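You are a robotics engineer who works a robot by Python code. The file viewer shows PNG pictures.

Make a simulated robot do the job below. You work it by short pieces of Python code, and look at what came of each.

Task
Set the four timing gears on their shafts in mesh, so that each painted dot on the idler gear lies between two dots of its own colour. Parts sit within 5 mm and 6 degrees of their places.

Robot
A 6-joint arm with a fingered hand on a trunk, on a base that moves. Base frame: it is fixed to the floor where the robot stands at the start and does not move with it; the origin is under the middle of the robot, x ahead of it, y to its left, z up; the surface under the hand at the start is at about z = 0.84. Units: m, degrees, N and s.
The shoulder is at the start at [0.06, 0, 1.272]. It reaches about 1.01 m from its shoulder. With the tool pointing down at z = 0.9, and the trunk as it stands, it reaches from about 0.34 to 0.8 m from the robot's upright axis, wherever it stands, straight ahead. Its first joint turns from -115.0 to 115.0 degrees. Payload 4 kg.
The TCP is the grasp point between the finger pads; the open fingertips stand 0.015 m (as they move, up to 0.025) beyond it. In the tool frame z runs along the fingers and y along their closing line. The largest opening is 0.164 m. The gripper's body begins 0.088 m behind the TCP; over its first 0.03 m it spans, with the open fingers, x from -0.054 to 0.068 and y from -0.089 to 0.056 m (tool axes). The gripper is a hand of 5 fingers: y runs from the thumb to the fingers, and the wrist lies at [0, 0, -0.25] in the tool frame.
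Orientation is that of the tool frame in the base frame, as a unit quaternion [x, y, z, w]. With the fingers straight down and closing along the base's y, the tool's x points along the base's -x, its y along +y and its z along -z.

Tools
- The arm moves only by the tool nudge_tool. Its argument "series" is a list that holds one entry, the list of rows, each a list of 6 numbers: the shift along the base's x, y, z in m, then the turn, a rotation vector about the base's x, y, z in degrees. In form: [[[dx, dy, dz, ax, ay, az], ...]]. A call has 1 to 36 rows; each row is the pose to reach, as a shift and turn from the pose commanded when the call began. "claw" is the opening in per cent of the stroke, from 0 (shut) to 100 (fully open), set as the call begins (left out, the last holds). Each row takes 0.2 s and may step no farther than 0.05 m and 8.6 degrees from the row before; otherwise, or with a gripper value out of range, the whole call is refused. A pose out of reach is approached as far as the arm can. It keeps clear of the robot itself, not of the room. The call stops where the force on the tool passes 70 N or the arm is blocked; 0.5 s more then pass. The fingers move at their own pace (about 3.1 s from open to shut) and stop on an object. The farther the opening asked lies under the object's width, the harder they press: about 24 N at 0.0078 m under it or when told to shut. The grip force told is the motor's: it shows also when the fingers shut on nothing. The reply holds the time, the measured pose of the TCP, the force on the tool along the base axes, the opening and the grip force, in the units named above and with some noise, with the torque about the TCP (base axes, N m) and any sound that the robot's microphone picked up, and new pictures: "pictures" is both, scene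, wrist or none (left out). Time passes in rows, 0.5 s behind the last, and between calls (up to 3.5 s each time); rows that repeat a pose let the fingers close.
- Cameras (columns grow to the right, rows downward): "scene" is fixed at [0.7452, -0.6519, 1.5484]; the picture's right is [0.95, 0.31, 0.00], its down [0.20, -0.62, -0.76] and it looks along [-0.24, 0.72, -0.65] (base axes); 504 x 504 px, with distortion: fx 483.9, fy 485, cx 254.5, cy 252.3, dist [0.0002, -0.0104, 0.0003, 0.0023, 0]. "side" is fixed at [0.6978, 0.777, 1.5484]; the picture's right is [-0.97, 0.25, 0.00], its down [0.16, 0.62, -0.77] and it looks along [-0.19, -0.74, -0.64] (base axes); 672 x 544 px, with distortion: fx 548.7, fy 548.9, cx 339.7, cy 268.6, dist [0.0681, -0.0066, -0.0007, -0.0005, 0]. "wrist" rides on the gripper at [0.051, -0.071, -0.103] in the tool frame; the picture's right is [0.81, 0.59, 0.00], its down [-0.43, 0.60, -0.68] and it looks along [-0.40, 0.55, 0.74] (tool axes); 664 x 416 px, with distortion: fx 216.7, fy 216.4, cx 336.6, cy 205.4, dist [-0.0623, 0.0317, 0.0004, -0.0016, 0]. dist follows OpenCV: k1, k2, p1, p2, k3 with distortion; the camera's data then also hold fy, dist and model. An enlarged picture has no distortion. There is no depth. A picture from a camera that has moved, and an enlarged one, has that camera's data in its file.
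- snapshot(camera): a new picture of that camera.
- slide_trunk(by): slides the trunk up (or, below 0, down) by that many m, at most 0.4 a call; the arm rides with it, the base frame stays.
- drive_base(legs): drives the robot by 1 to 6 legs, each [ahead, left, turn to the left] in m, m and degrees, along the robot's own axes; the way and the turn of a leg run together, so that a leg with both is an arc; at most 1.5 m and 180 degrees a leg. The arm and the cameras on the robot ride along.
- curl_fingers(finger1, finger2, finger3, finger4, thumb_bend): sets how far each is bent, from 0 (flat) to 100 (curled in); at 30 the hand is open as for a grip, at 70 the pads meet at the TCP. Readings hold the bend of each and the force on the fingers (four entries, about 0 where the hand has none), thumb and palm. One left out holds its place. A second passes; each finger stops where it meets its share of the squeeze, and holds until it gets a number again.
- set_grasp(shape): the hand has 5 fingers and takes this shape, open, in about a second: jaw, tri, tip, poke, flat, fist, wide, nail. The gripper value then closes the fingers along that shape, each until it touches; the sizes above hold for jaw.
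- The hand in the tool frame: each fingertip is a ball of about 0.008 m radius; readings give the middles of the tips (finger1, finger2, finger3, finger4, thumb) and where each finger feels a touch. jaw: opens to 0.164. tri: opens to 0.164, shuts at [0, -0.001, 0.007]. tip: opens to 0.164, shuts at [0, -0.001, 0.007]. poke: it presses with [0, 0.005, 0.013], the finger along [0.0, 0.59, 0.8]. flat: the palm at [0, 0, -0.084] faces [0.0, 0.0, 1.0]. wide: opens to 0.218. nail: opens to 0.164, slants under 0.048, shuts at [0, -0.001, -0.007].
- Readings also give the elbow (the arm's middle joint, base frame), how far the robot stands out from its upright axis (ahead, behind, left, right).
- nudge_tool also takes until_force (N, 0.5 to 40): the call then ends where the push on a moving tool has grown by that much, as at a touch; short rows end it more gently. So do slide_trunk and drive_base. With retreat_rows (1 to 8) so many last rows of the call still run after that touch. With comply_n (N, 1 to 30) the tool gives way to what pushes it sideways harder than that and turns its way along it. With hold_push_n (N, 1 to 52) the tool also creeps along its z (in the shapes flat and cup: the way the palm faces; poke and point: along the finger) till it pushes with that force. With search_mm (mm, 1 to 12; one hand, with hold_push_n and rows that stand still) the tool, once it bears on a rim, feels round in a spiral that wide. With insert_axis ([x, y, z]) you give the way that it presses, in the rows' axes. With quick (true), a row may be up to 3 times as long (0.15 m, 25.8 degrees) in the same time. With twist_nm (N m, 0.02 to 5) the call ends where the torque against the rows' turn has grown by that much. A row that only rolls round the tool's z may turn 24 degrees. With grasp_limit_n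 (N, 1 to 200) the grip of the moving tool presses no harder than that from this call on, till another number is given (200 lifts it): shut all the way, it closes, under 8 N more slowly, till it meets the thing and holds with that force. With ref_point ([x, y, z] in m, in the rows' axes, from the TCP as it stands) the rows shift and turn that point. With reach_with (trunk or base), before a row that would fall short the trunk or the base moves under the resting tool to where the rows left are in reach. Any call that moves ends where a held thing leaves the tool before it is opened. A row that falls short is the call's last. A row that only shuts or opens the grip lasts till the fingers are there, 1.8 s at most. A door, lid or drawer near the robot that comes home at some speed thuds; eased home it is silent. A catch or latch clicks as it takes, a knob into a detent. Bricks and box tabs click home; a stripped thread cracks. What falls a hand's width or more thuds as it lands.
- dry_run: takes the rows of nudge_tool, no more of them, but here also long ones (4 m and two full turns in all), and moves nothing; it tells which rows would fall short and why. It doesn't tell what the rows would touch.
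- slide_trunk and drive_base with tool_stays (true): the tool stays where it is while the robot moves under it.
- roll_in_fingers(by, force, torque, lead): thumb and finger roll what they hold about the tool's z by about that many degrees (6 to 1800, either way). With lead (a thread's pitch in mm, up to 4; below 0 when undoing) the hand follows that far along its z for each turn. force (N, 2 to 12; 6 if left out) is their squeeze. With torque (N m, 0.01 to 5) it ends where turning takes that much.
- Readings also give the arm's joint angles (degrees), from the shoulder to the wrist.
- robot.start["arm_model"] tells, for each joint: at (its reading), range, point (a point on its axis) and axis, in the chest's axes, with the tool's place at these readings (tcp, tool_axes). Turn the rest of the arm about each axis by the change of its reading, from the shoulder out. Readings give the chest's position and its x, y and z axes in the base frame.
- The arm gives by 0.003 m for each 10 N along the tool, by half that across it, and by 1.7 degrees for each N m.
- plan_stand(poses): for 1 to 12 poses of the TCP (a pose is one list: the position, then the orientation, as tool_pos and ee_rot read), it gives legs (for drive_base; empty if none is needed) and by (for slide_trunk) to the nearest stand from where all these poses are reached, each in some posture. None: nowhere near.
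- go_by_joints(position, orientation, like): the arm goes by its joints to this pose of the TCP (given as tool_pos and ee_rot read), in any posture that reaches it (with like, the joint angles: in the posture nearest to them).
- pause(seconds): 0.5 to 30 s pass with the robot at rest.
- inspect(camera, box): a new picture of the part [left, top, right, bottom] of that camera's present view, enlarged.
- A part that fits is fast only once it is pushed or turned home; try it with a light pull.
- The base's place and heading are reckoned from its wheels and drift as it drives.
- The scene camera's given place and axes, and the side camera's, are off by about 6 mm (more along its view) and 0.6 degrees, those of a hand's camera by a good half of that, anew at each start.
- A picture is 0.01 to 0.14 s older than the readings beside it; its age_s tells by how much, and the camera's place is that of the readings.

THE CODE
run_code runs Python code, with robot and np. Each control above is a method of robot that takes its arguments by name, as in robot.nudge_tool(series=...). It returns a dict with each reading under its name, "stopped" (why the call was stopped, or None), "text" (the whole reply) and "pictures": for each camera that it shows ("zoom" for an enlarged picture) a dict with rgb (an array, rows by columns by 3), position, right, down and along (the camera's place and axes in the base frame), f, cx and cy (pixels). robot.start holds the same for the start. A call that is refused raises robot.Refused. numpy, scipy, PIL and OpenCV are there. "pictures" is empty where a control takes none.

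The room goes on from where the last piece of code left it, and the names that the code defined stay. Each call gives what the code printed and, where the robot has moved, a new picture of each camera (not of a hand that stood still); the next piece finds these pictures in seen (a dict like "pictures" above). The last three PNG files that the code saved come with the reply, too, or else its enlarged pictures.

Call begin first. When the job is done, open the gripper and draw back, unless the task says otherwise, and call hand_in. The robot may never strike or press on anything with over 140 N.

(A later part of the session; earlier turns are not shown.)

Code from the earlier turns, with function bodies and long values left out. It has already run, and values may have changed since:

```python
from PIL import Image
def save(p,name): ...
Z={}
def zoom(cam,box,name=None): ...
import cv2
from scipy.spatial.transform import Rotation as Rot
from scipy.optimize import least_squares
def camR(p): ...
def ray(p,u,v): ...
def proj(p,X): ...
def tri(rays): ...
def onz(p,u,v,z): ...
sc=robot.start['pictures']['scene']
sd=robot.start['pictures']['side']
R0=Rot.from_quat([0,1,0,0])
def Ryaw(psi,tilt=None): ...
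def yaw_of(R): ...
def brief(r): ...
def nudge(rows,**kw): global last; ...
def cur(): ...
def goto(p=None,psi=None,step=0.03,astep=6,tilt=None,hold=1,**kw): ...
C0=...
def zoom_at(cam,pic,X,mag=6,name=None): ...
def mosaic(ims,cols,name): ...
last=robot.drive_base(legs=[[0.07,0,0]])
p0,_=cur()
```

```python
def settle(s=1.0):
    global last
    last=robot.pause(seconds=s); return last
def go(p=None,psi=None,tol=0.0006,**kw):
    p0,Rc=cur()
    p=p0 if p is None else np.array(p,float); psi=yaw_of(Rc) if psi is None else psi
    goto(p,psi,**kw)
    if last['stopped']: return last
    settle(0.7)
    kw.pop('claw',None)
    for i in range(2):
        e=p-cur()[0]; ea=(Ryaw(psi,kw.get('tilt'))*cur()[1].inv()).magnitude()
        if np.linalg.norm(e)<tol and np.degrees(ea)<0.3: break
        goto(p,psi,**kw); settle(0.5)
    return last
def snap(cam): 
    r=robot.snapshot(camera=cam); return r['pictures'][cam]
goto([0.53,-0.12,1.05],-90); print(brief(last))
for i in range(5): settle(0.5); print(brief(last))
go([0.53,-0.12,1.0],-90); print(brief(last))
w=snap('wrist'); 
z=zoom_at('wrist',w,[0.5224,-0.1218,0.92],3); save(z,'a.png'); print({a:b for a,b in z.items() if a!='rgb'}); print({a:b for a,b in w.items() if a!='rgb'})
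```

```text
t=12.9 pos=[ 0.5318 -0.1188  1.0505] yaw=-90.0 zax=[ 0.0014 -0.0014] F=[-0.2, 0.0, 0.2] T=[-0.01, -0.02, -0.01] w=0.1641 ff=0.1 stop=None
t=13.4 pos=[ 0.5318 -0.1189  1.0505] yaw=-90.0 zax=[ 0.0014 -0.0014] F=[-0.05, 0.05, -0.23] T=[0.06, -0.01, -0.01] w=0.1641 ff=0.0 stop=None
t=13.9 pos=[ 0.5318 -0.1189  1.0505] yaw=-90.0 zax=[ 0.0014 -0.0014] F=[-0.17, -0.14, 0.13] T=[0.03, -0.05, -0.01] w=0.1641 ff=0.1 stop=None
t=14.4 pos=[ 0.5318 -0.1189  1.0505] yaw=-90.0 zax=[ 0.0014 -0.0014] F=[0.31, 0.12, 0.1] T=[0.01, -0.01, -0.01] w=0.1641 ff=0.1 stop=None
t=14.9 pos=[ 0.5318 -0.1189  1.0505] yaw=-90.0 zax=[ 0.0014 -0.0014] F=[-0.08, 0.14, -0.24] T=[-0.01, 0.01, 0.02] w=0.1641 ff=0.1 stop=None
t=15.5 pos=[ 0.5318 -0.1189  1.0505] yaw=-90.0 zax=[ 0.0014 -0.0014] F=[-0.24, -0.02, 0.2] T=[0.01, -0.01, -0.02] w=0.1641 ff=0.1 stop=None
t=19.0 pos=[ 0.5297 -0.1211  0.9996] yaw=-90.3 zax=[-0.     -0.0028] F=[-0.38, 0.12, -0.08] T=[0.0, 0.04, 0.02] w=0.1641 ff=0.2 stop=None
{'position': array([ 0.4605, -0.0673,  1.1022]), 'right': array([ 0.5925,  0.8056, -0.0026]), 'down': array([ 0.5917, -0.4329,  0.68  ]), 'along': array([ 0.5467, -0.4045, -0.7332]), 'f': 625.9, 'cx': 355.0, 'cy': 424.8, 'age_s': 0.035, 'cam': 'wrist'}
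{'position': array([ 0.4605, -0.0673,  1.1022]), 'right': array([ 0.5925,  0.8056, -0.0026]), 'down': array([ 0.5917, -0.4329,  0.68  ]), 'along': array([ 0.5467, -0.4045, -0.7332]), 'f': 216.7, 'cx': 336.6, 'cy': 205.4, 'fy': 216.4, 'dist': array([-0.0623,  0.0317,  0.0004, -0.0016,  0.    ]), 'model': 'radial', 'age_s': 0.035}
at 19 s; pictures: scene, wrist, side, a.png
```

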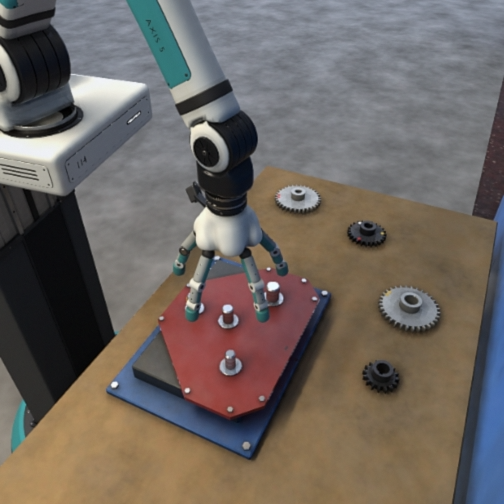

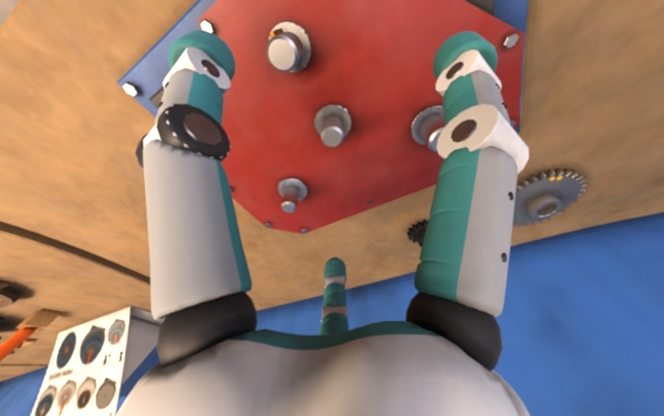

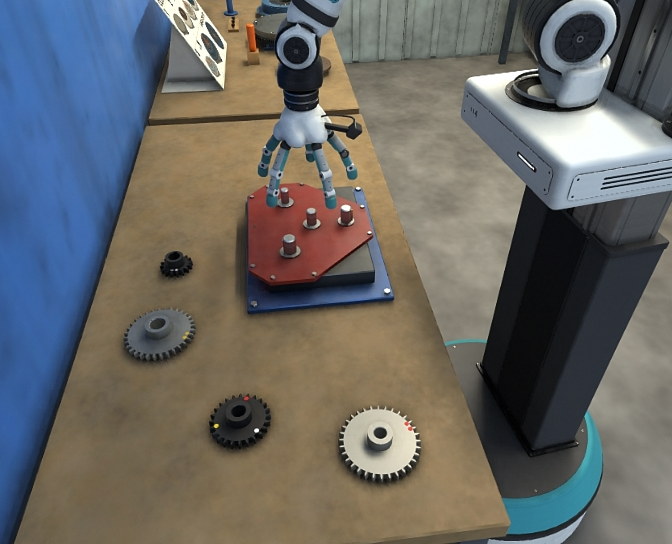

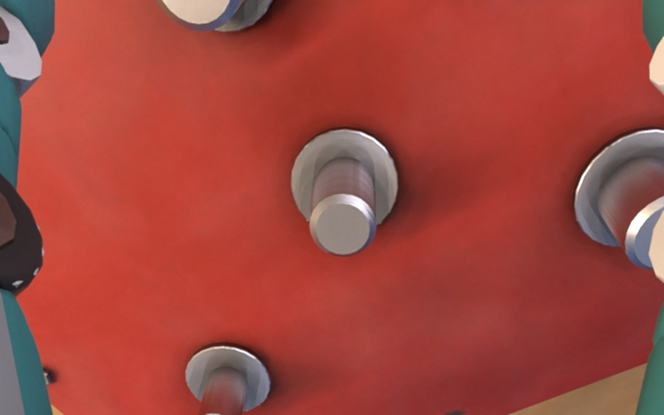

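```python
V=[]  # wrist views
TOP={k:np.array([v[0],v[1],0.93]) for k,v in C0.items() if k.startswith('sh')}
def wview(targets,mag=6):
    w=snap('wrist'); d={'pic':w,'read':{k:last[k] for k in('tool_pos','ee_rot','joint angles')},'z':{}}
    for k,X in targets.items():
        u,v=proj(w,np.array(X))[0]
        if 245<u<425 and 15<v<300:
            d['z'][k]=zoom_at('wrist',w,X,mag)
    V.append(d); return d
T2={k:v-[0,0,0.01] for k,v in TOP.items()}
wview(T2)
for p,psi in [([0.50,-0.12,0.985],-30),([0.53,-0.10,0.985],30),([0.55,-0.17,0.985],-10),([0.56,-0.08,0.985],-70),([0.53,-0.13,0.985],-140),([0.50,-0.13,0.985],-190),([0.55,-0.12,0.985],-235),([0.47,-0.12,0.975],-120)]:
    goto(p,psi); settle(0.6); d=wview(T2); print(brief(last),list(d['z']))
ims=[cv2.resize(z['rgb'],None,fx=.5,fy=.5,interpolation=cv2.INTER_AREA) for d in V for z in d['z'].values()]
mosaic(ims,5,'a.png')
```

```text
t=22.2 pos=[ 0.5016 -0.1203  0.9861] yaw=-29.9 zax=[-0.001  -0.0039] F=[0.16, -0.05, -0.08] T=[-0.03, 0.0, 0.0] w=0.1641 ff=0.1 stop=None ['sh_key', 'sh_mid', 'sh_big']
t=25.5 pos=[ 0.53   -0.0995  0.9832] yaw=30.1 zax=[-0.0025  0.0014] F=[0.03, 0.13, -0.11] T=[0.03, 0.0, -0.01] w=0.1641 ff=0.0 stop=None ['sh_mid', 'sh_big']
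t=27.8 pos=[ 0.5502 -0.1706  0.9858] yaw=-10.1 zax=[-0.0018  0.0022] F=[-0.05, -0.01, 0.03] T=[0.02, 0.01, 0.01] w=0.1641 ff=0.0 stop=None ['sh_mid', 'sh_big', 'sh_thin']
t=31.1 pos=[ 0.5567 -0.0783  0.985 ] yaw=-69.8 zax=[ 0.001  -0.0056] F=[-0.39, 0.35, 0.07] T=[0.02, 0.01, 0.02] w=0.1641 ff=0.2 stop=None ['sh_mid', 'sh_big']
t=34.5 pos=[ 0.5312 -0.1307  0.984 ] yaw=-140.2 zax=[ 0.0032 -0.0031] F=[-0.14, 0.2, 0.0] T=[0.0, -0.03, 0.0] w=0.1641 ff=0.1 stop=None ['sh_mid', 'sh_thin']
t=37.3 pos=[ 0.4991 -0.1296  0.9855] yaw=-190.0 zax=[0.0045 0.0056] F=[0.01, -0.18, -0.17] T=[-0.01, -0.03, 0.01] w=0.1641 ff=0.1 stop=None ['sh_key', 'sh_mid']
t=40.0 pos=[ 0.551  -0.1199  0.9838] yaw=-235.0 zax=[-0.0053  0.0028] F=[0.23, -0.01, -0.25] T=[-0.01, 0.03, 0.02] w=0.1641 ff=0.1 stop=None ['sh_key', 'sh_mid']
t=45.0 pos=[ 0.4709 -0.1191  0.9762] yaw=-120.2 zax=[ 0.0037 -0.0025] F=[-0.43, -0.02, -0.09] T=[0.01, 0.02, 0.02] w=0.1641 ff=0.1 stop=None ['sh_key', 'sh_mid', 'sh_thin']
at 45 s; pictures: scene, wrist, side, a.png
```

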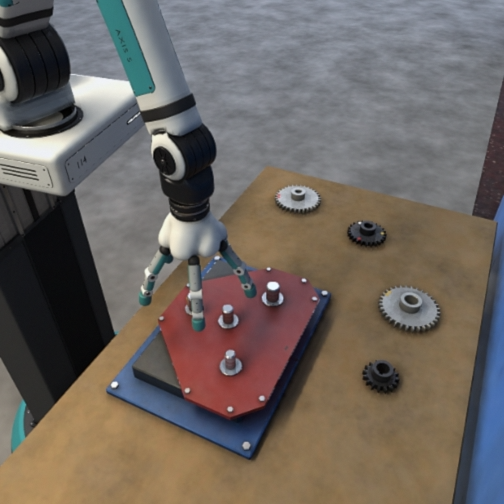

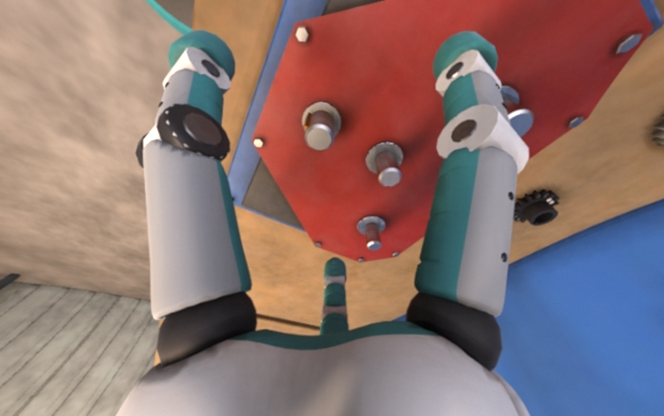

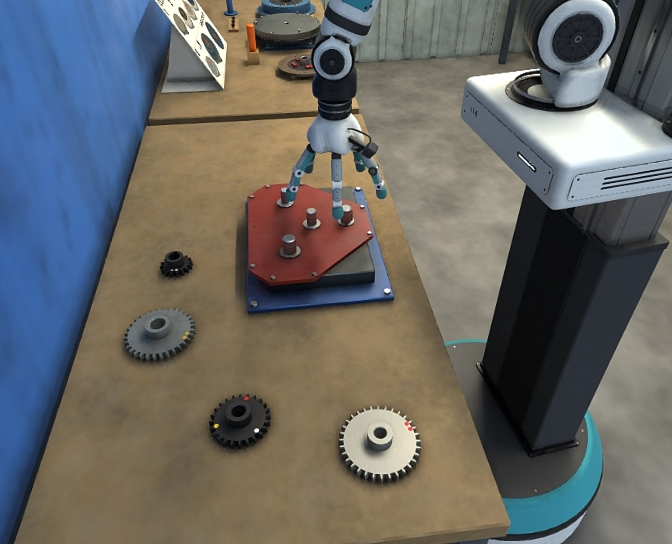

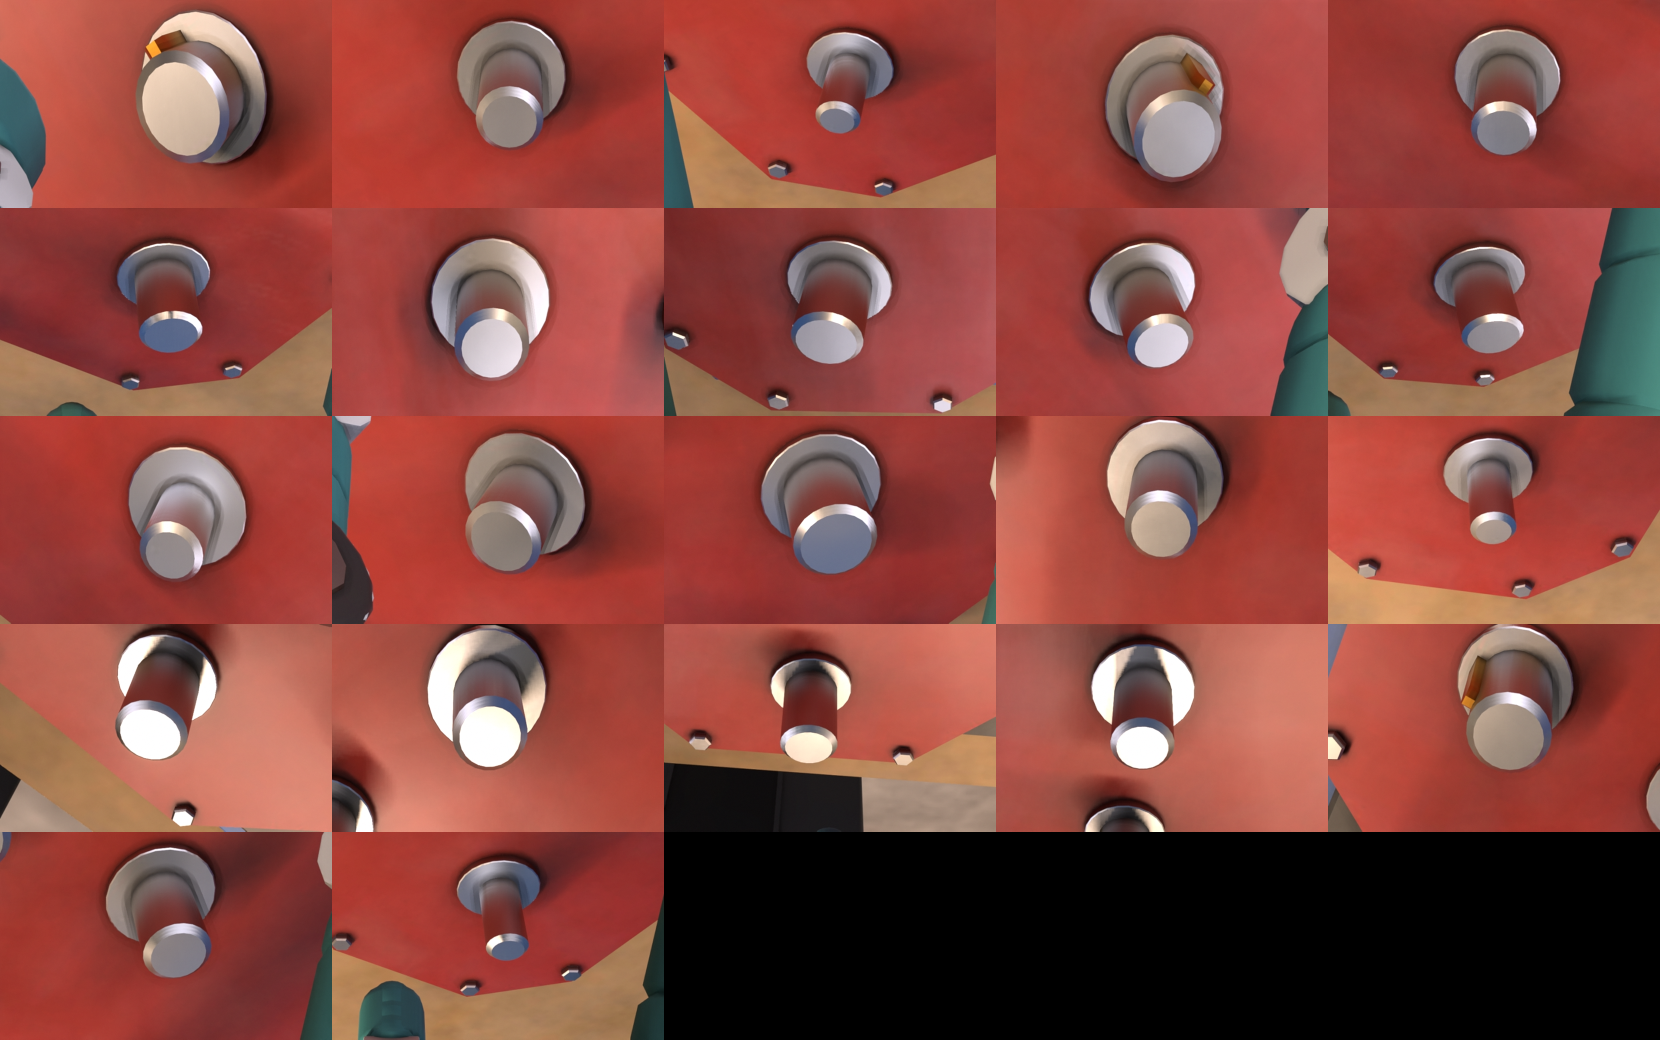

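```python
G2={k:np.array([v[0],v[1],0.86]) for k,v in C0.items() if k.startswith('g_')}
n0=len(V)
goto([0.6,-0.12,1.0],-100)
for p,psi,k in [([0.76,-0.12,0.96],-100,'g_small'),([0.785,-0.13,0.93],-10,'g_small'),([0.80,0.04,0.95],0,'g_yel'),([0.80,0.08,0.95],-110,'g_yel'),([0.71,0.28,0.95],-130,'g_idl'),([0.71,0.26,0.95],-10,'g_idl'),([0.53,0.35,0.95],10,'g_red'),([0.53,0.36,0.95],-130,'g_red')]:
    goto(p,psi); settle(0.6); d=wview({k:G2[k]},4 if k in('g_small',) else 3); print(brief(last),list(d['z']))
ims=[z['rgb'] for d in V[n0:] for z in d['z'].values()]
mosaic(ims,3,'a.png')
```

```text
t=49.2 pos=[ 0.7605 -0.1209  0.9595] yaw=-99.5 zax=[0.0072 0.0008] F=[0.22, 0.23, 0.04] T=[0.0, 0.0, 0.01] w=0.1641 ff=0.0 stop=None ['g_small']
t=53.9 pos=[ 0.7838 -0.1298  0.9322] yaw=-10.3 zax=[0.0004 0.004 ] F=[0.12, 0.23, 0.12] T=[-0.04, 0.0, 0.02] w=0.1641 ff=0.1 stop=None ['g_small']
t=56.3 pos=[0.7991 0.0397 0.9507] yaw=-0.2 zax=[-0.002 -0.006] F=[-0.22, 0.01, 0.07] T=[-0.01, 0.0, 0.0] w=0.1641 ff=0.1 stop=None ['g_yel']
t=61.1 pos=[0.8013 0.0806 0.9487] yaw=-109.5 zax=[-0.0042 -0.0079] F=[-0.14, -0.2, -0.12] T=[-0.01, -0.02, -0.02] w=0.1641 ff=0.0 stop=None ['g_yel']
t=64.3 pos=[0.711  0.2824 0.9523] yaw=-129.9 zax=[ 0.0035 -0.0028] F=[0.1, 0.07, 0.02] T=[0.0, 0.03, 0.03] w=0.1641 ff=0.0 stop=None ['g_idl']
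t=69.5 pos=[0.7104 0.2577 0.9474] yaw=-10.3 zax=[-0.008   0.0007] F=[-0.56, -0.32, 0.21] T=[-0.04, -0.02, 0.03] w=0.1641 ff=0.1 stop=None ['g_idl']
t=72.1 pos=[0.5273 0.3499 0.9508] yaw=9.9 zax=[ 0.0023 -0.0038] F=[0.03, -0.09, -0.15] T=[0.0, 0.06, 0.0] w=0.1641 ff=0.1 stop=None ['g_red']
t=78.2 pos=[0.5303 0.3596 0.9508] yaw=-129.6 zax=[ 0.0034 -0.0072] F=[0.36, -0.09, 0.01] T=[0.01, -0.05, -0.01] w=0.1641 ff=0.1 stop=None ['g_red']
at 78 s; pictures: scene, wrist, side, a.png
```

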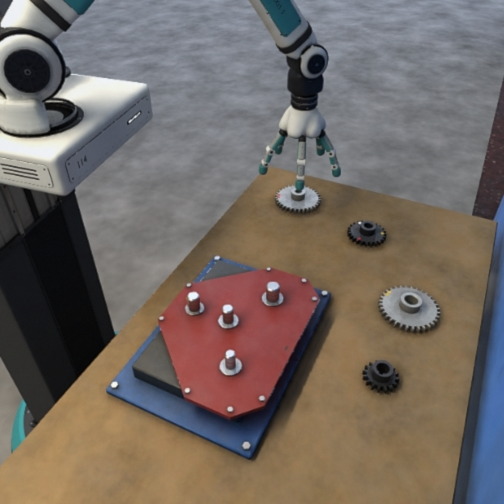

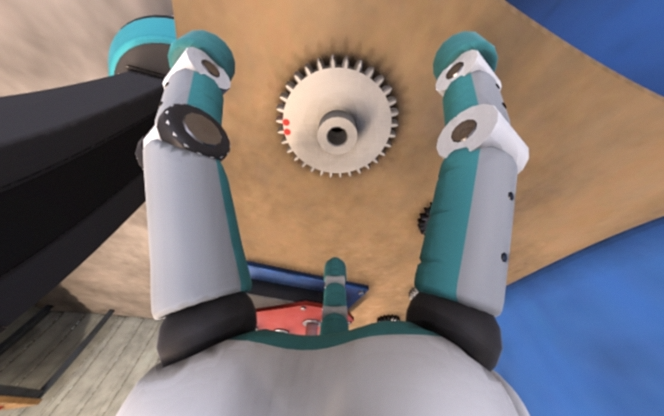

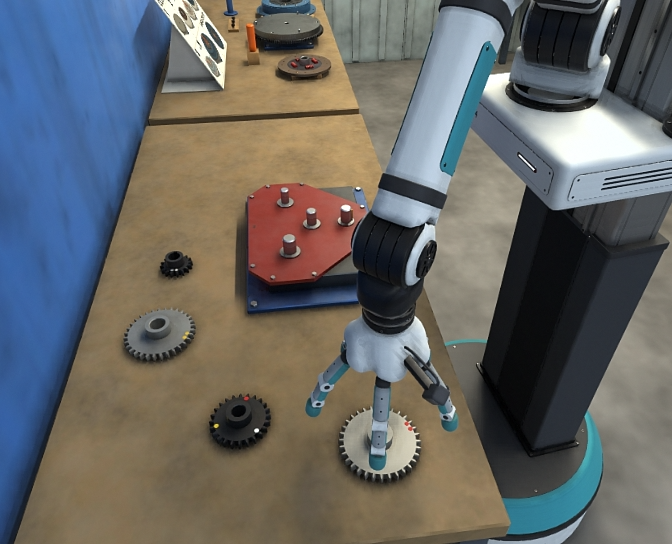

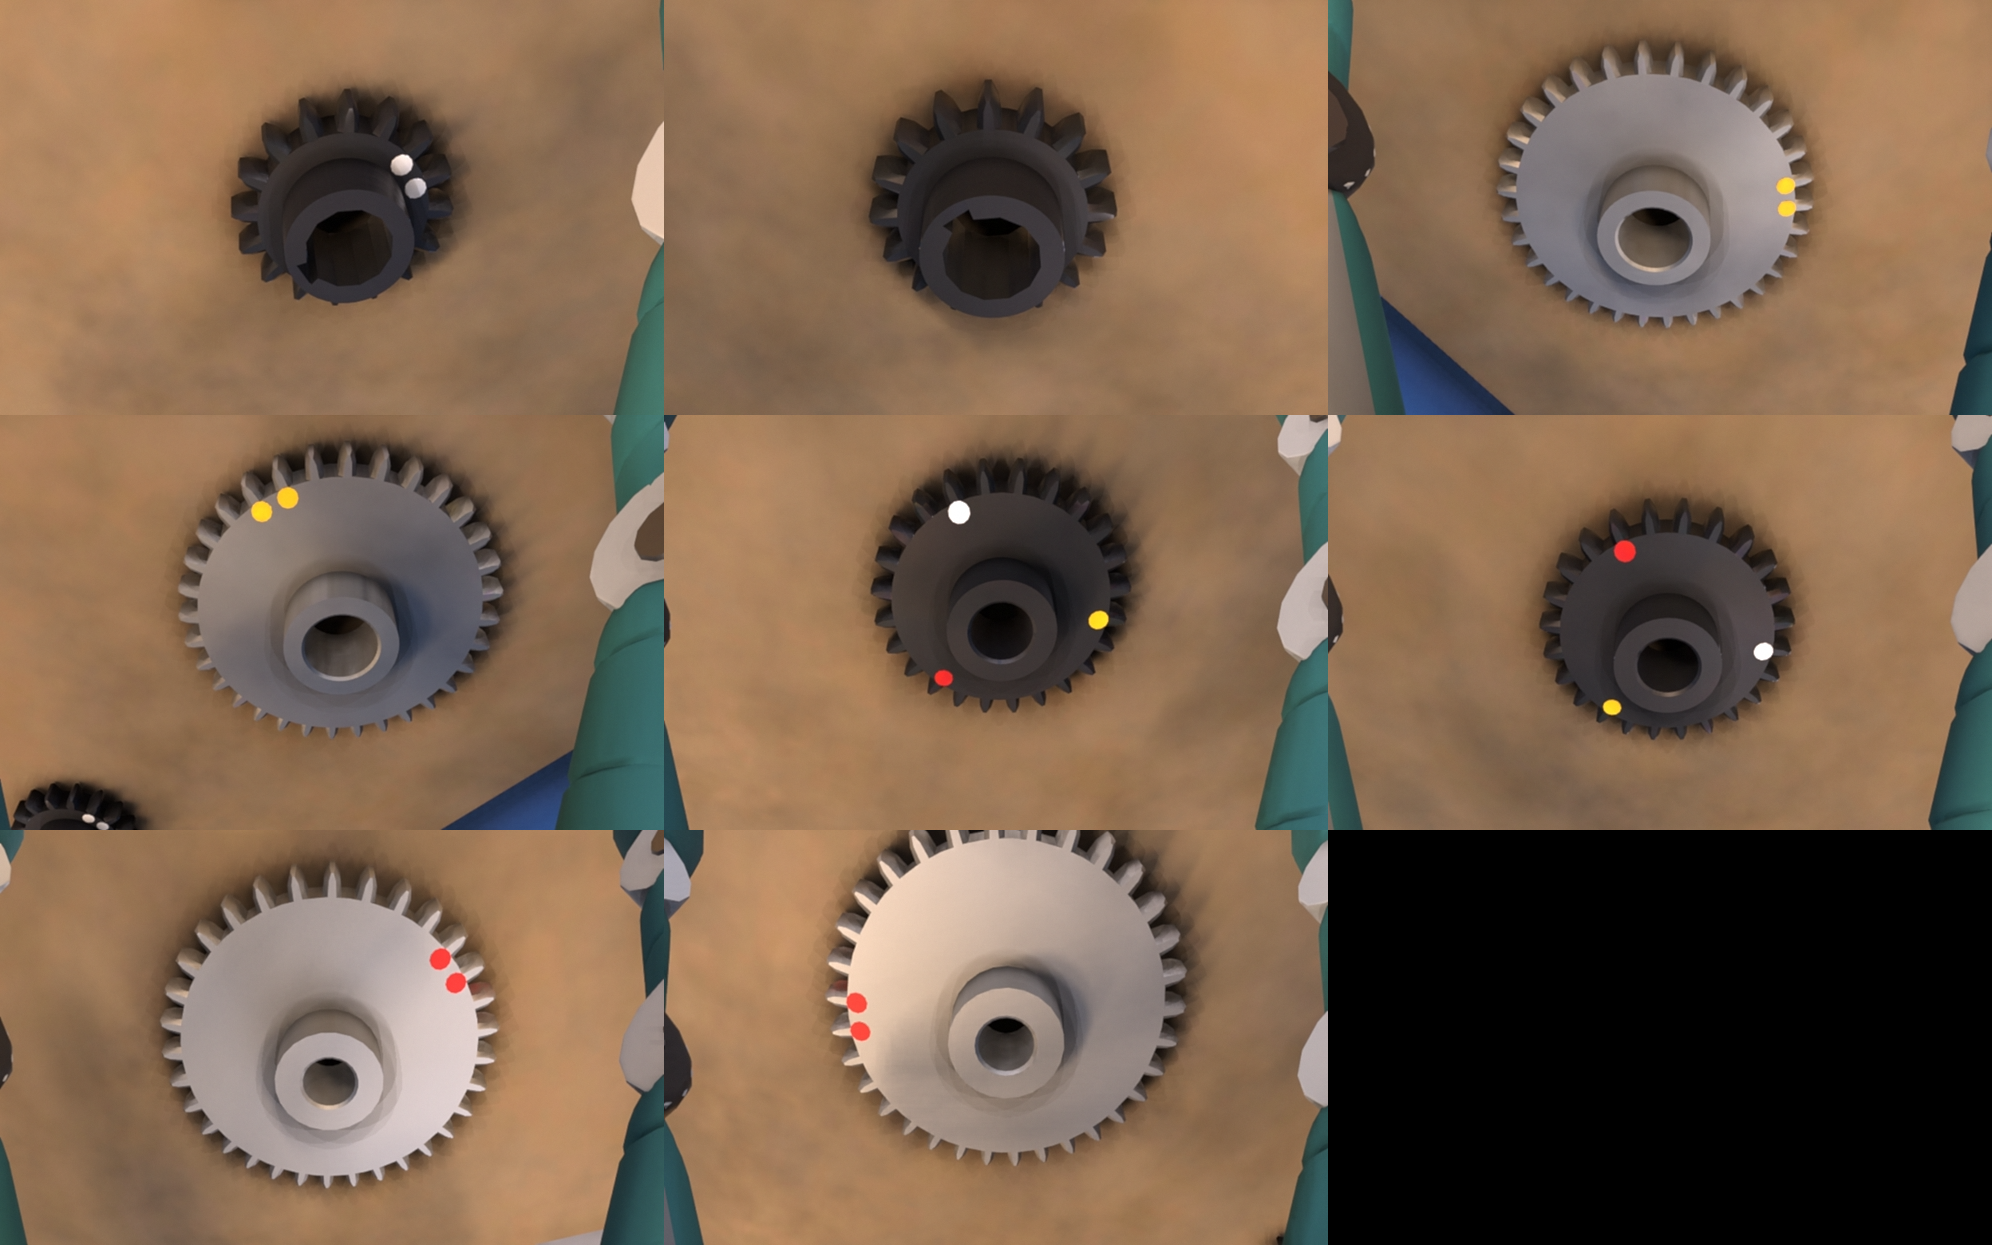

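```python
from scipy import ndimage as ndi
def rectify(p,c,half,res=0.0002,R=None):
    n=int(round(half/res)); a=(np.arange(-n,n+1))*res
    xx,yy=np.meshgrid(a,-a)   # image right=+x, up=+y
    L=np.c_[xx.ravel(),yy.ravel(),np.zeros(xx.size)]
    if R is not None: L=L@R.T
    uv=proj(p,L+np.array(c)).reshape(2*n+1,2*n+1,2).astype(np.float32)
    return cv2.remap(np.asarray(p['rgb']).astype(np.uint8),uv[...,0],uv[...,1],cv2.INTER_CUBIC)
def find_disc(p,c,rr,half=0.03,res=0.0002,search=0.012):
    im=rectify(p,c,half,res).astype(np.float32); n=im.shape[0]//2
    g=cv2.GaussianBlur(im,(0,0),1.0)
    gx=cv2.Sobel(g,cv2.CV_32F,1,0)/8; gy=cv2.Sobel(g,cv2.CV_32F,0,1)/8
    mag=np.sqrt((gx**2+gy**2).sum(2)); e=np.minimum(mag,6)
    best=[]
    for r in rr:
        R=r/res; k=int(R+4); yy,xx=np.mgrid[-k:k+1,-k:k+1]; d=np.hypot(xx,yy)
        ring=np.exp(-(d-R)**2/2); ring/=ring.sum(); ins=(d<R-3)*1.; ins/=ins.sum()
        s=cv2.filter2D(e,-1,(ring-2.0*ins).astype(np.float32))
        m=int(search/res); sub=s[n-m:n+m+1,n-m:n+m+1]; i,j=np.unravel_index(sub.argmax(),sub.shape)
        best.append((sub.max(),r,(j-m)*res,-(i-m)*res))
    b=max(best); return b,im
obs=[]  # (camkey, viewidx, feature, pic, uv)
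ims=[]
RR={'sh_key':(0.007,0.0095),'sh_mid':(0.006,0.008),'sh_big':(0.008,0.011),'sh_thin':(0.0045,0.0068)}
L=[('wrist',i,k,z) for i,d in enumerate(V) for k,z in d['z'].items() if k.startswith('sh')]+[(c,-1,k,Z[c+'_'+k]) for c in('scene','side') for k in TOP]
for cam,i,k,z in L:
    b,im=find_disc(z,TOP[k],np.arange(*RR[k],0.0001))
    X=TOP[k]+[b[2],b[3],0]; obs.append((cam,i,k,z,proj(z,X)[0]))
    im=im.astype(np.uint8).copy(); cv2.circle(im,(int(round((150+b[2]/0.0002)*16)),int(round((150-b[3]/0.0002)*16))),int(b[1]/0.0002*16),(0,255,0),1,cv2.LINE_AA,4); ims.append(im[30:270,30:270])
    print(cam,i,k,np.array(b))
mosaic(ims,6,'a.png')
```

```text
wrist 0 sh_key [3.8351 0.0087 0.0032 0.0044]
wrist 0 sh_mid [4.7177 0.0078 0.002  0.0026]
wrist 0 sh_thin [4.7464 0.0062 0.0008 0.0044]
wrist 1 sh_key [4.4047 0.0088 0.0028 0.0052]
wrist 1 sh_mid [4.6889 0.0078 0.0014 0.0034]
wrist 1 sh_big [4.5207 0.0101 0.0012 0.0024]
wrist 2 sh_mid [3.8007 0.0078 0.0022 0.0046]
wrist 2 sh_big [4.2052 0.0102 0.0018 0.0038]
wrist 3 sh_mid [4.6744 0.0078 0.0034 0.0022]
wrist 3 sh_big [4.4618 0.0102 0.0032 0.0016]
wrist 3 sh_thin [4.8256 0.0063 0.0026 0.0038]
wrist 4 sh_mid [4.4558 0.0078 0.0016 0.0022]
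wrist 4 sh_big [4.9241 0.0102 0.001  0.0008]
wrist 5 sh_mid [ 3.9309  0.0078 -0.0006  0.0026]
wrist 5 sh_thin [ 4.3039  0.0062 -0.0016  0.0042]
wrist 6 sh_key [5.4681 0.0088 0.0016 0.0056]
wrist 6 sh_mid [4.7398 0.0077 0.     0.0036]
wrist 7 sh_key [4.5122 0.0087 0.0016 0.0078]
wrist 7 sh_mid [5.3603 0.0077 0.0004 0.006 ]
wrist 8 sh_key [4.2032 0.0088 0.0028 0.0042]
wrist 8 sh_mid [4.9072 0.0078 0.0016 0.0022]
wrist 8 sh_thin [4.5875 0.0062 0.0008 0.0038]
scene -1 sh_key [4.571  0.0087 0.0002 0.0022]
scene -1 sh_mid [ 4.5896  0.0077 -0.0002  0.0004]
scene -1 sh_big [4.5668 0.0102 0.     0.0006]
scene -1 sh_thin [ 4.6363  0.0062 -0.0004  0.001 ]
side -1 sh_key [ 4.3564  0.0088 -0.002  -0.0018]
side -1 sh_mid [ 4.068   0.0076 -0.0014 -0.0028]
side -1 sh_big [ 4.3852  0.0102 -0.0004 -0.0008]
side -1 sh_thin [ 3.4578  0.0062 -0.0014 -0.0038]
at 78 s; pictures: a.png
```

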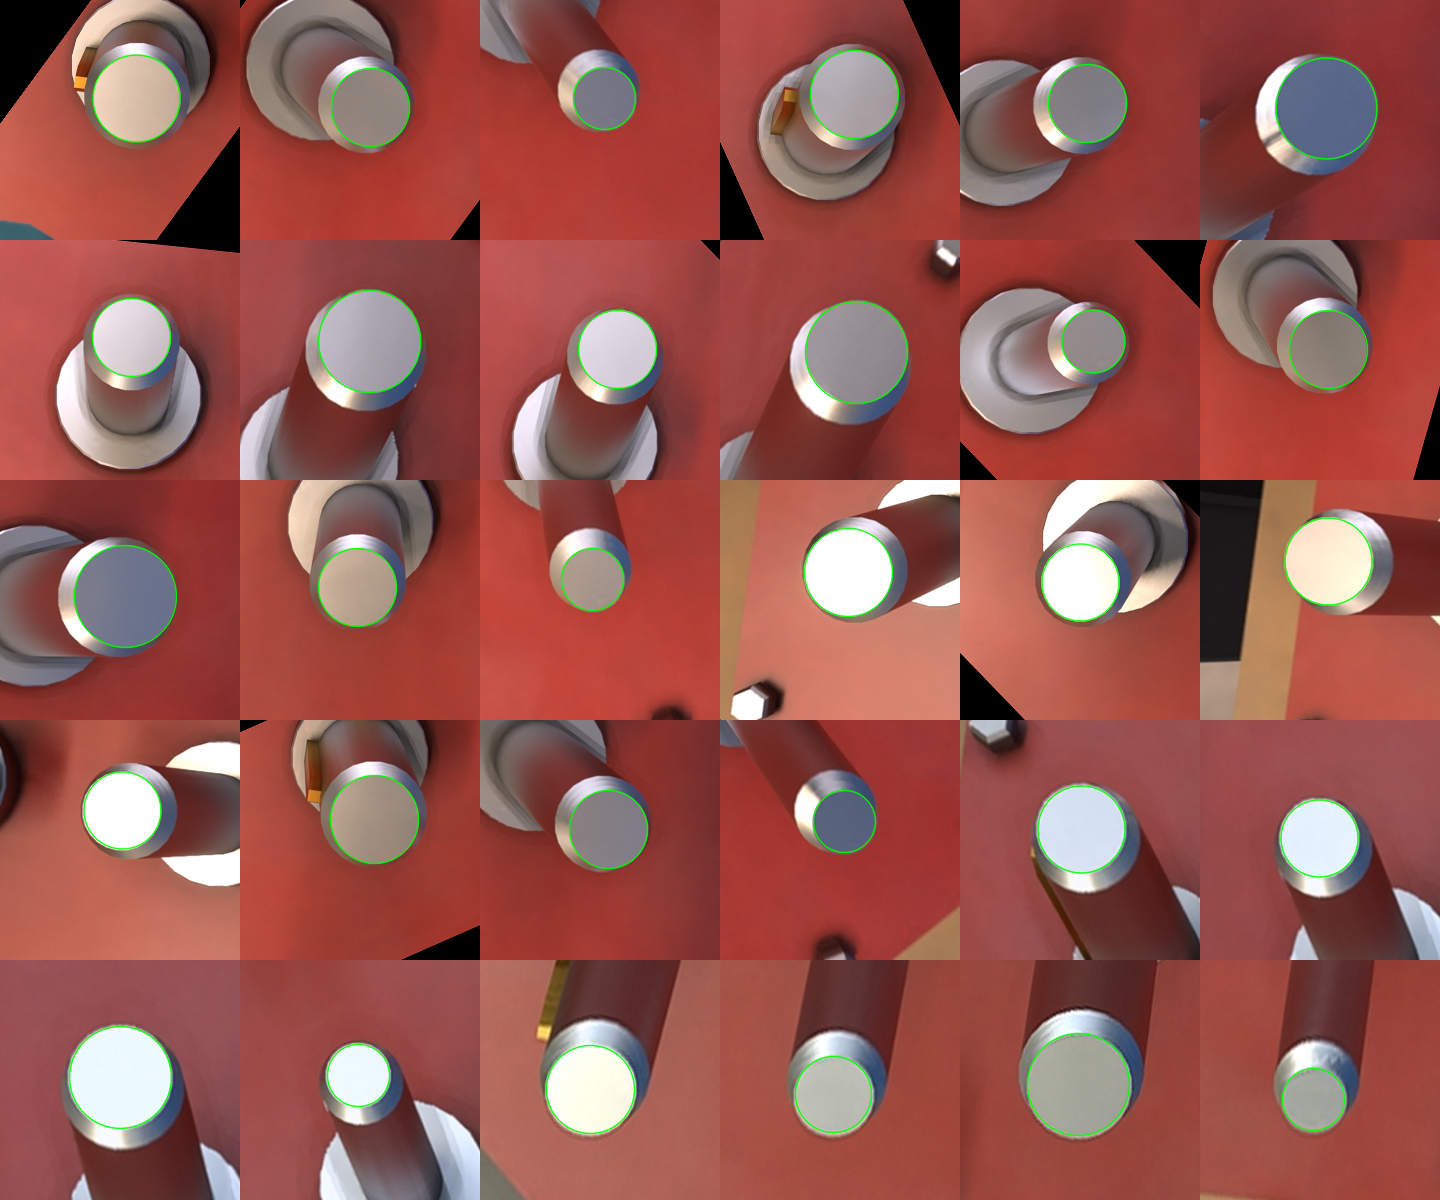

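```python
def dots(p,col,amin=40):
    im=np.asarray(p['rgb']).astype(int); r,g,b=im[...,0],im[...,1],im[...,2]
    if col=='r': m=(r>170)&(g<0.48*r)&(b<0.48*r)&(abs(g-b)<35)
    if col=='y': m=(r>190)&(g>150)&(b<0.45*g)
    if col=='w': m=(np.minimum(np.minimum(r,g),b)>140)&(im.max(2)-im.min(2)<45)
    lab,n=ndi.label(m); out=[]
    for i in range(1,n+1):
        mm=ndi.binary_fill_holes(lab==i); a=mm.sum()
        if amin<=a<2500:
            ys,xs=np.nonzero(mm); ev=np.linalg.eigvalsh(np.cov(xs,ys)); 
            if a/(4*np.pi*np.sqrt(ev.prod())+1e-9)>0.93 and ev[0]/ev[1]>0.15: out.append((xs.mean(),ys.mean(),a))
    return out
LG=[('wrist',i,k,z) for i,d in enumerate(V) for k,z in d['z'].items() if k.startswith('g_')]+[(c,-1,k,Z[c+'_'+k]) for c in('scene','side') for k in G2]
COL={'g_small':'w','g_yel':'y','g_idl':'wry','g_red':'r'}
for cam,i,k,z in LG:
    for col in COL[k]:
        ds=[(onz(z,u,v,0.853),u,v) for u,v,a in dots(z,col)]
        ds=[d for d in ds if 0.015<np.linalg.norm(d[0][:2]-G2[k][:2])<0.06]
        ds.sort(key=lambda d:np.arctan2(*(d[0][:2]-G2[k][:2])[::-1])%(2*np.pi))
        print(cam,i,k,col,[(d[0][:2]-G2[k][:2]) for d in ds])
        if len(ds)==(1 if k=='g_idl' else 2):
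            for j,d in enumerate(ds): obs.append((cam,i,f'{k}_{col}{j}',z,np.array(d[1:])))
ims=[rectify(z,[*G2[k][:2],0.87],0.03) for cam,i,k,z in LG]; mosaic(ims,4,'a.png')
```

```text
wrist 9 g_small w [array([0.014 , 0.0202]), array([0.006, 0.021])]
wrist 10 g_small w []
wrist 11 g_yel y [array([-0.0354,  0.0291]), array([-0.0398,  0.0207])]
wrist 12 g_yel y [array([-0.0366,  0.0269]), array([-0.041 ,  0.0185])]
wrist 13 g_idl w [array([-0.0198,  0.0312])]
wrist 13 g_idl r [array([-0.0126, -0.0278])]
wrist 13 g_idl y [array([0.0349, 0.008 ])]
wrist 14 g_idl w [array([-0.0166,  0.035 ])]
wrist 14 g_idl r [array([-0.0093, -0.0243])]
wrist 14 g_idl y [array([0.0384, 0.0118])]
wrist 15 g_red r [array([-0.0431,  0.0016]), array([-0.041 , -0.0077])]
wrist 16 g_red r [array([-0.0465, -0.0012]), array([-0.0445, -0.0103])]
scene -1 g_small w []
scene -1 g_yel y [array([-0.0397,  0.0255]), array([-0.0442,  0.0171])]
scene -1 g_idl w [array([-0.0222,  0.0294])]
scene -1 g_idl r [array([-0.0144, -0.03  ])]
scene -1 g_idl y [array([0.0334, 0.0061])]
scene -1 g_red r [array([-0.0477, -0.0053]), array([-0.0456, -0.0148])]
side -1 g_small w [array([0.0103, 0.0174]), array([0.0023, 0.0184])]
side -1 g_yel y [array([-0.0385,  0.0245]), array([-0.0429,  0.0159])]
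side -1 g_idl w [array([-0.0209,  0.0301])]
side -1 g_idl r [array([-0.0133, -0.0299])]
side -1 g_idl y [array([0.0347, 0.007 ])]
side -1 g_red r [array([-0.0487, -0.0048]), array([-0.0466, -0.0142])]
at 78 s; pictures: a.png
```

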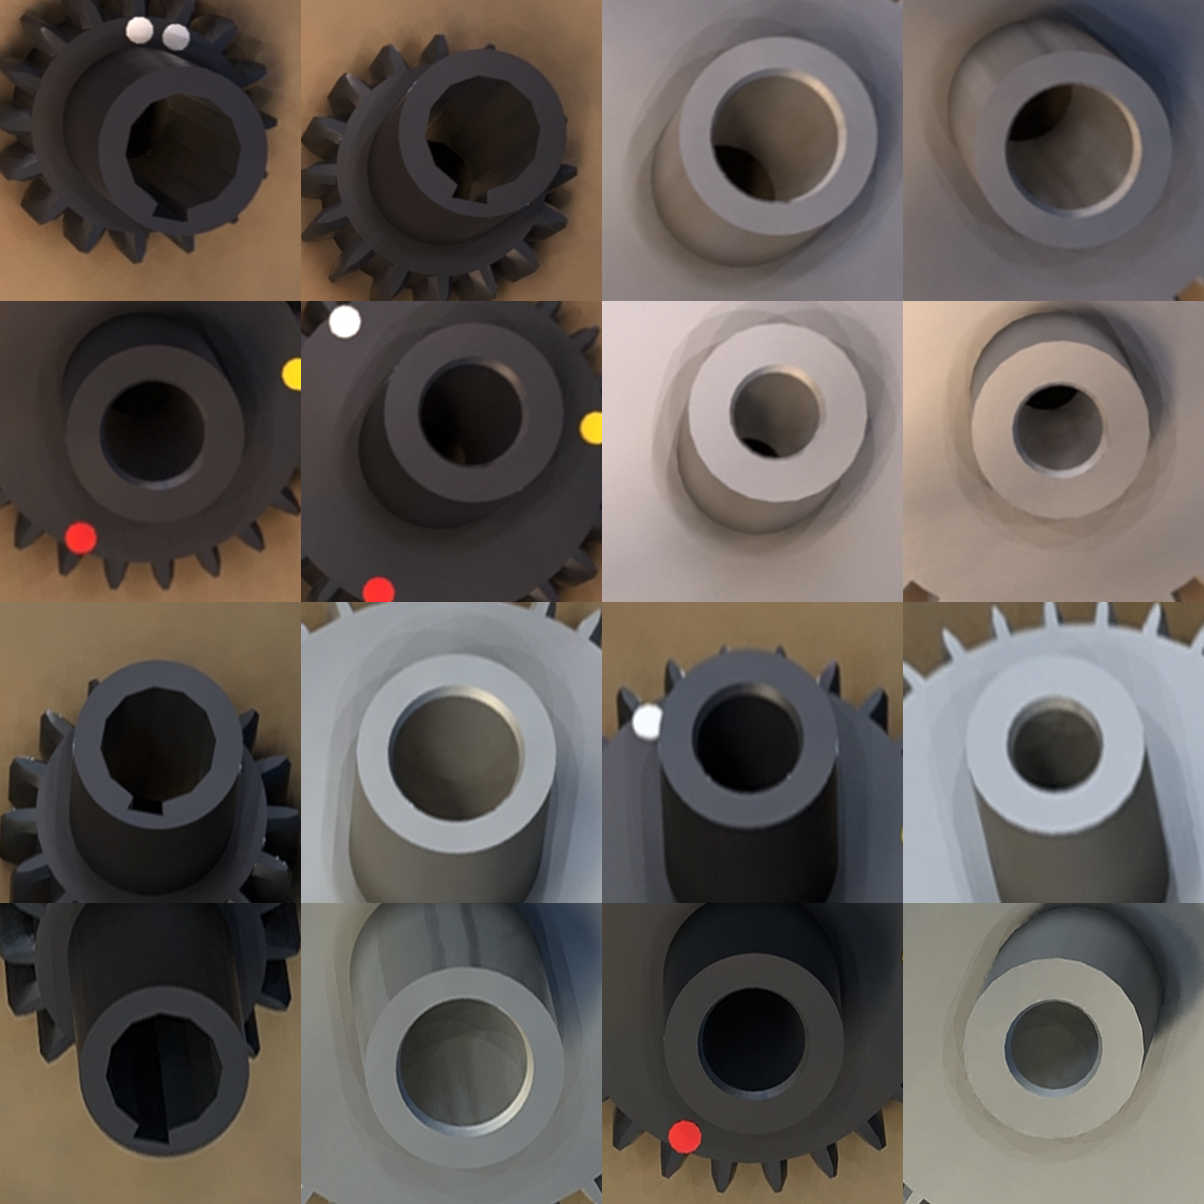

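```python
def find_ring(p,c,rr,half=0.035,res=0.0002,search=0.010,rin=None,cap=0.03):
    im=rectify(p,c,half,res).astype(np.float32); n=im.shape[0]//2
    g=cv2.GaussianBlur(np.log(im+25),(0,0),1.0)
    gx=cv2.Sobel(g,cv2.CV_32F,1,0)/8; gy=cv2.Sobel(g,cv2.CV_32F,0,1)/8
    mag=np.sqrt((gx**2+gy**2).sum(2)); e=np.minimum(mag,cap)/cap
    best=[]
    for r in rr:
        R=r/res; k=int(R+4); yy,xx=np.mgrid[-k:k+1,-k:k+1]; d=np.hypot(xx,yy)
        ring=np.exp(-(d-R)**2/2); ring/=ring.sum(); ins=((d<R-3)&(d>rin/res+3))*1.; ins/=ins.sum()
        s=cv2.filter2D(e,-1,(ring-2.0*ins).astype(np.float32))
        m=int(search/res); sub=s[n-m:n+m+1,n-m:n+m+1]; i,j=np.unravel_index(sub.argmax(),sub.shape)
        best.append((sub.max(),r,(j-m)*res,-(i-m)*res))
    return max(best),im
HR={'g_small':(0.016,0.018,0.0145),'g_yel':(0.019,0.021,0.014),'g_idl':(0.017,0.019,0.0115),'g_red':(0.017,0.019,0.010)}
ims=[]
for cam,i,k,z in LG:
    c=np.array([*G2[k][:2],0.87]); b,im=find_ring(z,c,np.arange(HR[k][0],HR[k][1],0.0001),rin=HR[k][2])
    obs.append((cam,i,k+'_hub',z,proj(z,c+[b[2],b[3],0])[0]))
    im=im.astype(np.uint8).copy(); cv2.circle(im,(int(round((175+b[2]/0.0002)*16)),int(round((175-b[3]/0.0002)*16))),int(b[1]/0.0002*16),(0,255,0),1,cv2.LINE_AA,4); ims.append(im[30:320,30:320])
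    print(cam,i,k,np.array(b))
mosaic(ims,4,'a.png')
def adj(p,d,d2=None):
    q=dict(p); R=camR(p); U,_,Vt=np.linalg.svd(R); R=U@Vt
    pos=np.array(p['position'])+R.T@d[:3]; R=Rot.from_rotvec(d[3:]).as_matrix().T@R
    if d2 is not None: pos=pos+d2[:3]; R=R@Rot.from_rotvec(d2[3:]).as_matrix().T
    q['position']=pos; q['right'],q['down'],q['along']=R; return q
feats=sorted({o[2] for o in obs}); cams=['scene','side','wrist']; nv=len(V)
X0=np.array([tri([ray(o[3],*o[4]) for o in obs if o[2]==f])[0] for f in feats])
def res(x,verbose=False):
    D=x[:18].reshape(3,6); P=x[18:18+nv*6].reshape(nv,6); X=x[18+nv*6:].reshape(-1,3); r=[]
    for cam,i,f,z,uv in obs:
        q=adj(z,D[cams.index(cam)],P[i] if i>=0 else None); Xf=X[feats.index(f)]
        e=(proj(q,Xf)[0]-uv)/z['f']*np.linalg.norm(Xf-q['position'])
        if verbose: print(cam,i,f,e*1000)
        r+=list(e/0.00012)
    r+=list((D[:2]/[.006,.006,.009,.0105,.0105,.0105]).ravel())+list(D[2]/[.003,.003,.004,.006,.006,.006])
    r+=list((P/[.0006,.0006,.0006,.002,.002,.002]).ravel())
    return np.array(r)
sol=least_squares(res,np.r_[np.zeros(18+nv*6),X0.ravel()],x_scale=0.001)
x=sol.x; DC=dict(zip(cams,x[:18].reshape(3,6))); print(DC); print(x[18:18+nv*6].reshape(nv,6)*1000)
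F=dict(zip(feats,x[18+nv*6:].reshape(-1,3)))
for k,v in F.items(): print(k,v)
print('rms',np.sqrt(np.mean(res(x)[:2*len(obs)]**2))*0.12)
```

```text
wrist 9 g_small [0.4861 0.0168 0.0064 0.    ]
wrist 10 g_small [0.5347 0.0167 0.0062 0.0034]
wrist 11 g_yel [0.6971 0.0197 0.005  0.0028]
wrist 12 g_yel [0.5855 0.0197 0.0038 0.0002]
wrist 13 g_idl [0.549  0.0177 0.001  0.0036]
wrist 14 g_idl [0.5601 0.0178 0.0044 0.0078]
wrist 15 g_red [0.7551 0.0177 0.005  0.0078]
wrist 16 g_red [0.6746 0.0177 0.0014 0.0044]
scene -1 g_small [0.5862 0.0167 0.0016 0.0014]
scene -1 g_yel [ 0.758   0.0198  0.001  -0.0002]
scene -1 g_idl [ 0.5833  0.0176 -0.001   0.0028]
scene -1 g_red [0.6421 0.0177 0.0002 0.0018]
side -1 g_small [ 0.2908  0.0164  0.0026 -0.0034]
side -1 g_yel [ 0.6653  0.02    0.0026 -0.003 ]
side -1 g_idl [0.611  0.018  0.0004 0.002 ]
side -1 g_red [0.7152 0.018  0.     0.001 ]
{'scene': array([ 0.0017,  0.0014, -0.0022,  0.0026,  0.001 , -0.0001]), 'side': array([ 0.0045,  0.0005,  0.0009, -0.0049, -0.0056,  0.0042]), 'wrist': array([ 0.001 , -0.0011, -0.0029,  0.0004,  0.0012, -0.0027])}
[[-0.3714 -0.0693  0.     -1.6501 -0.113  -0.5148]
 [ 0.5545 -0.2464 -0.0861 -0.7972 -0.291   0.4149]
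 [ 0.1836  0.3443 -0.241  -0.1551  0.124  -0.3045]
 [-0.0366  0.3957 -0.2755  0.2236  0.9662 -0.3314]
 [ 0.3422  0.9907  0.4473  1.6878 -1.0535  1.5173]
 [ 0.717  -0.1343 -0.0567 -0.0445 -1.23    0.3922]
 [-0.4571 -0.0208  0.1314 -0.067   1.2431  0.7586]
 [ 0.2145 -0.8508 -0.1813 -1.53   -0.6754  0.4786]
 [-1.4015 -0.0204 -0.2802 -0.5732  2.642  -1.437 ]
 [-0.6708  0.191  -0.4577  0.7695  1.8182 -0.4077]
 [ 0.194  -0.099   0.0508 -0.1406 -0.4054 -0.2532]
 [ 0.5494 -0.0423  0.2451  0.0443 -1.432  -0.4558]
 [ 0.1364 -0.0497  0.273  -0.2505 -0.7277 -0.4699]
 [ 0.1092  0.6285  0.3769  0.5881 -0.4497  1.0443]
 [-0.0193 -0.3004 -0.2247 -0.7339  0.7536 -0.5004]
 [-0.3854 -0.1746 -0.0242 -0.317   1.0182  0.0173]
 [ 0.3635 -0.5433  0.3137 -1.5073 -0.7327  0.4181]]
g_idl_hub [0.7202 0.2757 0.87  ]
g_idl_r0 [0.7067 0.2436 0.8523]
g_idl_w0 [0.6991 0.3033 0.8524]
g_idl_y0 [0.7547 0.28   0.8523]
g_red_hub [0.5318 0.3639 0.8703]
g_red_r0 [0.4835 0.3579 0.8526]
g_red_r1 [0.4855 0.3485 0.8525]
g_small_hub [ 0.8    -0.1152  0.8697]
g_small_w0 [ 0.8078 -0.095   0.8524]
g_small_w1 [ 0.7998 -0.0942  0.8522]
g_yel_hub [0.833  0.0637 0.8699]
g_yel_y0 [0.7922 0.0905 0.8521]
g_yel_y1 [0.7878 0.082  0.8521]
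sh_big [ 0.5829 -0.0402  0.9279]
sh_key [ 0.4542 -0.1093  0.9279]
sh_mid [ 0.5236 -0.1181  0.9279]
sh_thin [ 0.5613 -0.2086  0.9279]
rms 0.03826001175409343
at 78 s; pictures: a.png
```

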